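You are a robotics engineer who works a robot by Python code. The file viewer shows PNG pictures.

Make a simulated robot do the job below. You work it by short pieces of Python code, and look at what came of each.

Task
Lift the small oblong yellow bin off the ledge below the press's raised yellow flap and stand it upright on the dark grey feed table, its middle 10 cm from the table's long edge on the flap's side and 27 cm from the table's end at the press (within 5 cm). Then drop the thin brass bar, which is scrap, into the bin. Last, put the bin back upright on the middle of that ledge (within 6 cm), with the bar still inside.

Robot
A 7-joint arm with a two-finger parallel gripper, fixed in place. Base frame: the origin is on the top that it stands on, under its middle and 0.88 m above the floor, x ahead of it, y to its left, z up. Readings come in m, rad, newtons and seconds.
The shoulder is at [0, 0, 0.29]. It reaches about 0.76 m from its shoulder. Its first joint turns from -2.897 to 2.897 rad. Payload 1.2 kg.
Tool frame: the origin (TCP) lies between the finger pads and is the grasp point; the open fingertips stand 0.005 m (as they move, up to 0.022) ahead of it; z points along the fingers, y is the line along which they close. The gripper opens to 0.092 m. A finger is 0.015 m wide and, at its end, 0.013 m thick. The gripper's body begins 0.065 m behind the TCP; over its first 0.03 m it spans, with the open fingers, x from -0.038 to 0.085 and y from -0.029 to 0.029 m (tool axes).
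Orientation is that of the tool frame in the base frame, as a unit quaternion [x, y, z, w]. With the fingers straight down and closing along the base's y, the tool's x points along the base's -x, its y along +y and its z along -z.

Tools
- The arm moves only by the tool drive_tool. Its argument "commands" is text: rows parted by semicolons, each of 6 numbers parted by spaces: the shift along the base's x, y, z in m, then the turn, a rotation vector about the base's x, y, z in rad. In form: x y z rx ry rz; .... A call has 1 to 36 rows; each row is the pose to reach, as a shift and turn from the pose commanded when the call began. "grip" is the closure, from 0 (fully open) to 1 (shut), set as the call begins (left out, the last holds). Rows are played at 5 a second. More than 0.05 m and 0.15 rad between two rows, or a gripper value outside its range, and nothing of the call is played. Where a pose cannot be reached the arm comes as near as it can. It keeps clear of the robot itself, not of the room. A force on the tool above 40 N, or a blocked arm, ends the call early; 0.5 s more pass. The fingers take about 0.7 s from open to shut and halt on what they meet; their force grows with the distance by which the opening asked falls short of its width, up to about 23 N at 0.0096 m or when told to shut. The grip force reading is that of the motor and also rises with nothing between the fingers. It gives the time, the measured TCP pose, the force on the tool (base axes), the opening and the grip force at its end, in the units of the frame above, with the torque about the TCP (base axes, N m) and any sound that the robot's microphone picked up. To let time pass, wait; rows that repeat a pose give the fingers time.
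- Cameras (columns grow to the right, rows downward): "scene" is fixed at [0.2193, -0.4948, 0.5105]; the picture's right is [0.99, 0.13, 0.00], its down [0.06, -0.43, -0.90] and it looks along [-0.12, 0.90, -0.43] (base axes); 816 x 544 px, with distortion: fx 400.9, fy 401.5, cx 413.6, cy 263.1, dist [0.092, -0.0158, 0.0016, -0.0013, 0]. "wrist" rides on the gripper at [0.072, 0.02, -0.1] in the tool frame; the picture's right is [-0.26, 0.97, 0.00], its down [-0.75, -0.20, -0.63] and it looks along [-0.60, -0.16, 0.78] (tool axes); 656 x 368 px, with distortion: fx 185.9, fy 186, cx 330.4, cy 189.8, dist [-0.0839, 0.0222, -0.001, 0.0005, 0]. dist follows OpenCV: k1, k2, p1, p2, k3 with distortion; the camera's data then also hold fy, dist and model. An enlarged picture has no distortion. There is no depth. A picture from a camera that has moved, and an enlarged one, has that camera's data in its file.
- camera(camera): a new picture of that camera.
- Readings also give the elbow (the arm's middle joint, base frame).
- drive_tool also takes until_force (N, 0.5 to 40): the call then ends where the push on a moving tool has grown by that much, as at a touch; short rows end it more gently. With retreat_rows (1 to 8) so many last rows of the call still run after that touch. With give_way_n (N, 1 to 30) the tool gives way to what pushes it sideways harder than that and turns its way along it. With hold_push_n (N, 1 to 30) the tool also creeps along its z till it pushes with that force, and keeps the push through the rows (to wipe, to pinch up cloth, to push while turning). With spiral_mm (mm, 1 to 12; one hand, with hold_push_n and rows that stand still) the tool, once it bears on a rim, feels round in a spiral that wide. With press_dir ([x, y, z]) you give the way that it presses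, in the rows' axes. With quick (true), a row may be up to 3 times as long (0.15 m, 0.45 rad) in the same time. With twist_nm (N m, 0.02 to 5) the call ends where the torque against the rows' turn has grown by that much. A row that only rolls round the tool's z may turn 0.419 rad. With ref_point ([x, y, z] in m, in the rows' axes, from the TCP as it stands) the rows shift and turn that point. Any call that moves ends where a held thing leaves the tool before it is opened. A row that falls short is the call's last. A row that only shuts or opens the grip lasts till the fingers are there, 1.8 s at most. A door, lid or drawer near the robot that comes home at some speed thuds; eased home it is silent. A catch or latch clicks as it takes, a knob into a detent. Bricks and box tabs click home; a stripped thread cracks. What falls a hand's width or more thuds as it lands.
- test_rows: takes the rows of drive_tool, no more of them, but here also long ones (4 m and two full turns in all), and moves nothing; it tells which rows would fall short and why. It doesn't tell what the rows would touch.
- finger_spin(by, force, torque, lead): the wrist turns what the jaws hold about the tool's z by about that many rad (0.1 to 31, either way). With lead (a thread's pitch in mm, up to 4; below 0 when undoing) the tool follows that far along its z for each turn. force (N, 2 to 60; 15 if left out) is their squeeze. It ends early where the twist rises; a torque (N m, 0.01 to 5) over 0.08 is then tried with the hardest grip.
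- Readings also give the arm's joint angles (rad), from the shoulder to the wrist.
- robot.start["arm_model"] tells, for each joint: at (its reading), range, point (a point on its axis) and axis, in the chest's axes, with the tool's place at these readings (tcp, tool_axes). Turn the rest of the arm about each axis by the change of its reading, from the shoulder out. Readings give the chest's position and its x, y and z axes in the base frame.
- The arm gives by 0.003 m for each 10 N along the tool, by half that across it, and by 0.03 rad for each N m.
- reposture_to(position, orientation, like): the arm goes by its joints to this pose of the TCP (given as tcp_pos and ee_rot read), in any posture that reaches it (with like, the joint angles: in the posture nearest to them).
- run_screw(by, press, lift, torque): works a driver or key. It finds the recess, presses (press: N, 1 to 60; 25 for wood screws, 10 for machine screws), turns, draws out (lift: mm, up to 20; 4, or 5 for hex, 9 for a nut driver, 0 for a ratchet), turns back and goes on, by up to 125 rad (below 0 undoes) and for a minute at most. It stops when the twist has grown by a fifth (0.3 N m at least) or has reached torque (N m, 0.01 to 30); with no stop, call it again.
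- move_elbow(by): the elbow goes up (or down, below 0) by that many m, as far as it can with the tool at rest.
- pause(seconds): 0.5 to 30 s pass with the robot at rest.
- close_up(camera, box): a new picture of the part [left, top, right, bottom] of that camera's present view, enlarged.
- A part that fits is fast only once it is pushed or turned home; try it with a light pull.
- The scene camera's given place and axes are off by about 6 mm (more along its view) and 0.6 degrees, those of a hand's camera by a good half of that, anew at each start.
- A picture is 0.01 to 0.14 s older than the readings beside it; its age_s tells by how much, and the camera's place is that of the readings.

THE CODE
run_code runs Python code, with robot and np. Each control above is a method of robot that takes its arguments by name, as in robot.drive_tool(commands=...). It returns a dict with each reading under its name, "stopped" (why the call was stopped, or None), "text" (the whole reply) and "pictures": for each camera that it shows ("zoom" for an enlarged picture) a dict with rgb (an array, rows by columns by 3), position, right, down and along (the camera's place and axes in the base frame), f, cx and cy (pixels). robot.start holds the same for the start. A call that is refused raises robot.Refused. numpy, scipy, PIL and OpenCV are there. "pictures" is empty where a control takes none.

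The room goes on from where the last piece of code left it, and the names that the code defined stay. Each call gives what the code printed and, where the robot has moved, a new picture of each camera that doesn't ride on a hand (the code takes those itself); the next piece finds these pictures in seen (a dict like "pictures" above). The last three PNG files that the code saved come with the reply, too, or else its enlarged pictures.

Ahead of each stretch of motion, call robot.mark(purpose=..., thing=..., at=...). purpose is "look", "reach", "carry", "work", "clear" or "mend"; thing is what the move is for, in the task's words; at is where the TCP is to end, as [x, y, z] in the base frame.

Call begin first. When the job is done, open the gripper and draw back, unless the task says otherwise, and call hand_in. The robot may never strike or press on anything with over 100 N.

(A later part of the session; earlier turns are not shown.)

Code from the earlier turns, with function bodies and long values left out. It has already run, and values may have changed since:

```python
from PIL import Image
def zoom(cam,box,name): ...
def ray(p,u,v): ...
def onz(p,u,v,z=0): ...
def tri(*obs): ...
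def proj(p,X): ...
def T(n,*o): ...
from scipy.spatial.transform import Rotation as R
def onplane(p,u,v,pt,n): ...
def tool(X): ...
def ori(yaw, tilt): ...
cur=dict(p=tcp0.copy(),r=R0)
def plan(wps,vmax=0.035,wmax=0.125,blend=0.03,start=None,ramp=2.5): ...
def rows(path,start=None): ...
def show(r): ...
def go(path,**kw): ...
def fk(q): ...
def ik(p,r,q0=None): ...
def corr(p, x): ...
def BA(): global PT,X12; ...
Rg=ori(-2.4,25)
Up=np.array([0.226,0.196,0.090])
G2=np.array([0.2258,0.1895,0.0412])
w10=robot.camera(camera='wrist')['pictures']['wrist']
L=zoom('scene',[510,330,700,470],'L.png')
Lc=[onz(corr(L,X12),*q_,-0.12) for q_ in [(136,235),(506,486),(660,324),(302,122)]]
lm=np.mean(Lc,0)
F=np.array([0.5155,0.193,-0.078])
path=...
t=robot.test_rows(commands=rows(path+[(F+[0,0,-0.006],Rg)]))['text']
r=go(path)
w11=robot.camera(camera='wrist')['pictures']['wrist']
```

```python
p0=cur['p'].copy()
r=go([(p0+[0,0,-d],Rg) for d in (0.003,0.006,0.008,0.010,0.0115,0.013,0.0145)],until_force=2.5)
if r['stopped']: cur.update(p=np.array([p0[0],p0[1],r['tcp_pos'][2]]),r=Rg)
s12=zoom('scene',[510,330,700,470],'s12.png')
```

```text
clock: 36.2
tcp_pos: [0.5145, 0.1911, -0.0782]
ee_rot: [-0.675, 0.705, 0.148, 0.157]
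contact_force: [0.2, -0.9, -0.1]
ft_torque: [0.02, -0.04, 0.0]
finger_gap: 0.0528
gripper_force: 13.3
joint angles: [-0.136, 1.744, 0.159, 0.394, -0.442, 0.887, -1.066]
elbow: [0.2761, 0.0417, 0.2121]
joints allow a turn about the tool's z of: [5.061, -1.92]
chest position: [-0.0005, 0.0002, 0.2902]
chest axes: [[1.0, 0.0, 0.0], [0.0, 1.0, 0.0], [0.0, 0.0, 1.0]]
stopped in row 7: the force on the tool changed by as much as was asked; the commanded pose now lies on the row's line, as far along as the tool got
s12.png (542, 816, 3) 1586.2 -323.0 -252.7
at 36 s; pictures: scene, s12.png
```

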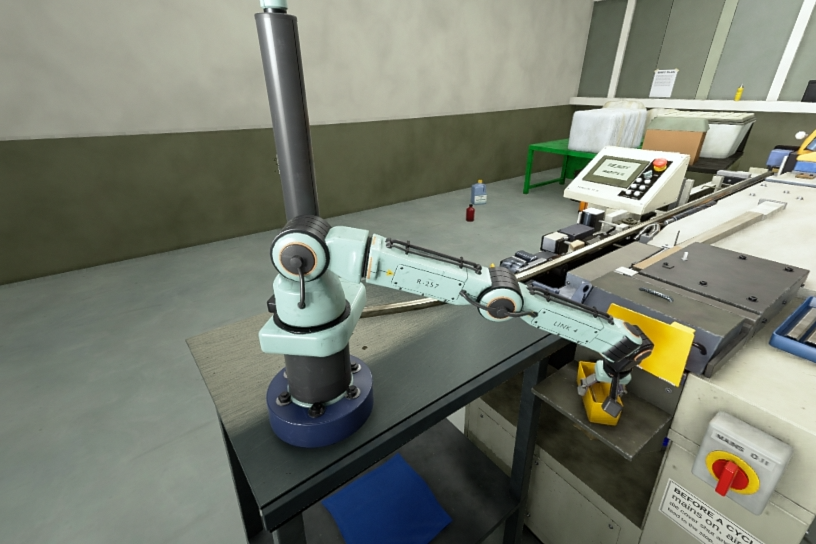

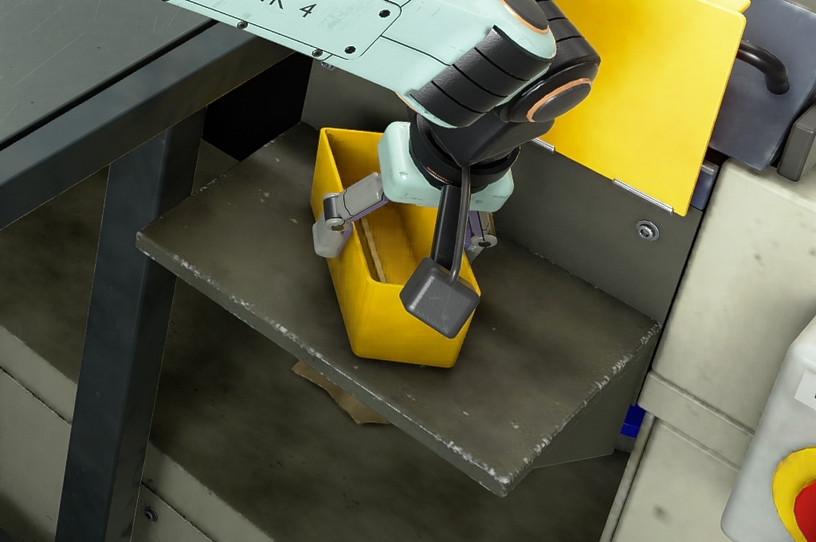

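```python
E=np.array([0.46,0.12,0.16])
robot.mark(purpose='clear',thing='small oblong yellow bin',at=E.tolist())
r=go([(cur['p'],cur['r'])],grip=0.0)
path=plan([(cur['p']-0.075*Rg.apply([0,0,1]),Rg,0.02),(E,Rg,0.033)])
t=robot.test_rows(commands=rows(path))['text'];print(t,len(path));assert 'every row' in t
r=go(path)
s13=zoom('scene',[510,330,700,470],'s13.png')
w13=robot.camera(camera='wrist')['pictures']['wrist'];q=proj(w13,[0.515,0.203,-0.09])[0]
w13a=zoom('wrist',[int(q[0]-100),max(0,int(q[1]-60)),int(q[0]+100),int(q[1]+60)],'w13a.png')
```

```text
clock: 37.0
tcp_pos: [0.5145, 0.1912, -0.0783]
ee_rot: [-0.675, 0.705, 0.148, 0.157]
contact_force: [0.8, 0.6, 0.1]
mean force: [0.26, 0.06, -0.13]
ft_torque: [-0.03, -0.01, -0.03]
finger_gap: 0.0919
gripper_force: 0.1
joint angles: [-0.136, 1.744, 0.159, 0.393, -0.442, 0.887, -1.066]
elbow: [0.2761, 0.0417, 0.2121]
joints allow a turn about the tool's z of: [5.061, -1.92]
chest position: [-0.0005, 0.0002, 0.2902]
chest axes: [[1.0, 0.0, 0.0], [0.0, 1.0, 0.0], [0.0, 0.0, 1.0]]
every row is in reach 12
clock: 39.8
tcp_pos: [0.4588, 0.1188, 0.1572]
ee_rot: [-0.675, 0.705, 0.148, 0.157]
contact_force: [0.0, 0.1, -1.0]
ft_torque: [0.0, 0.0, 0.0]
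finger_gap: 0.0919
gripper_force: 0.0
joint angles: [-0.044, 0.813, -0.065, 1.403, -0.702, 0.771, -0.993]
elbow: [0.2318, 0.0093, 0.4678]
joints allow a turn about the tool's z of: [5.236, -2.269]
chest position: [-0.0005, 0.0002, 0.2902]
chest axes: [[1.0, 0.0, 0.0], [0.0, 1.0, 0.0], [0.0, 0.0, 1.0]]
s13.png (542, 816, 3) 1586.2 -323.0 -252.7
w13a.png (373, 656, 3) 524.8 428.6 488.8
at 40 s; pictures: scene, s13.png, w13a.png
```

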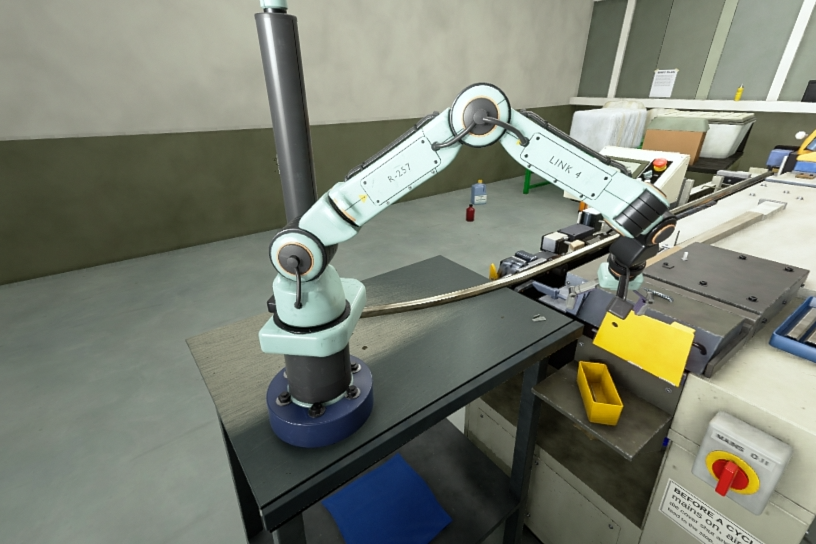

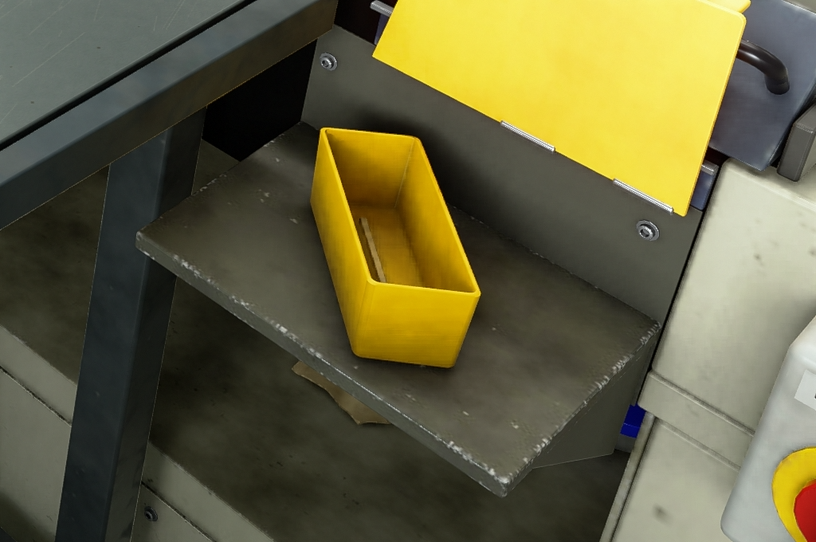

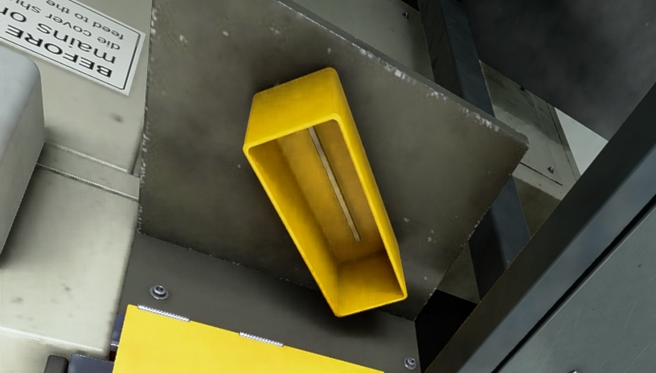

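```python
c=np.array([tri((corr(s13,X12),*a),(corr(w13a,X12),*b))[0] for a,b in [((321,127),(409,299)),((418,136),(336,319)),((481,295),(242,148)),((368,282),(341,113))]])
print(c,c.mean(0),np.linalg.norm((c.mean(0)-lm)[:2]))
```

```text
[[ 0.4936  0.2765 -0.0735]
 [ 0.5492  0.2771 -0.0752]
 [ 0.5418  0.146  -0.0701]
 [ 0.4873  0.1471 -0.0696]] [ 0.518   0.2117 -0.0721] 0.00637038900253664
at 40 s; pictures: none, as the robot has not moved
```

Request:
hand_in()

```text
Handed in.
```

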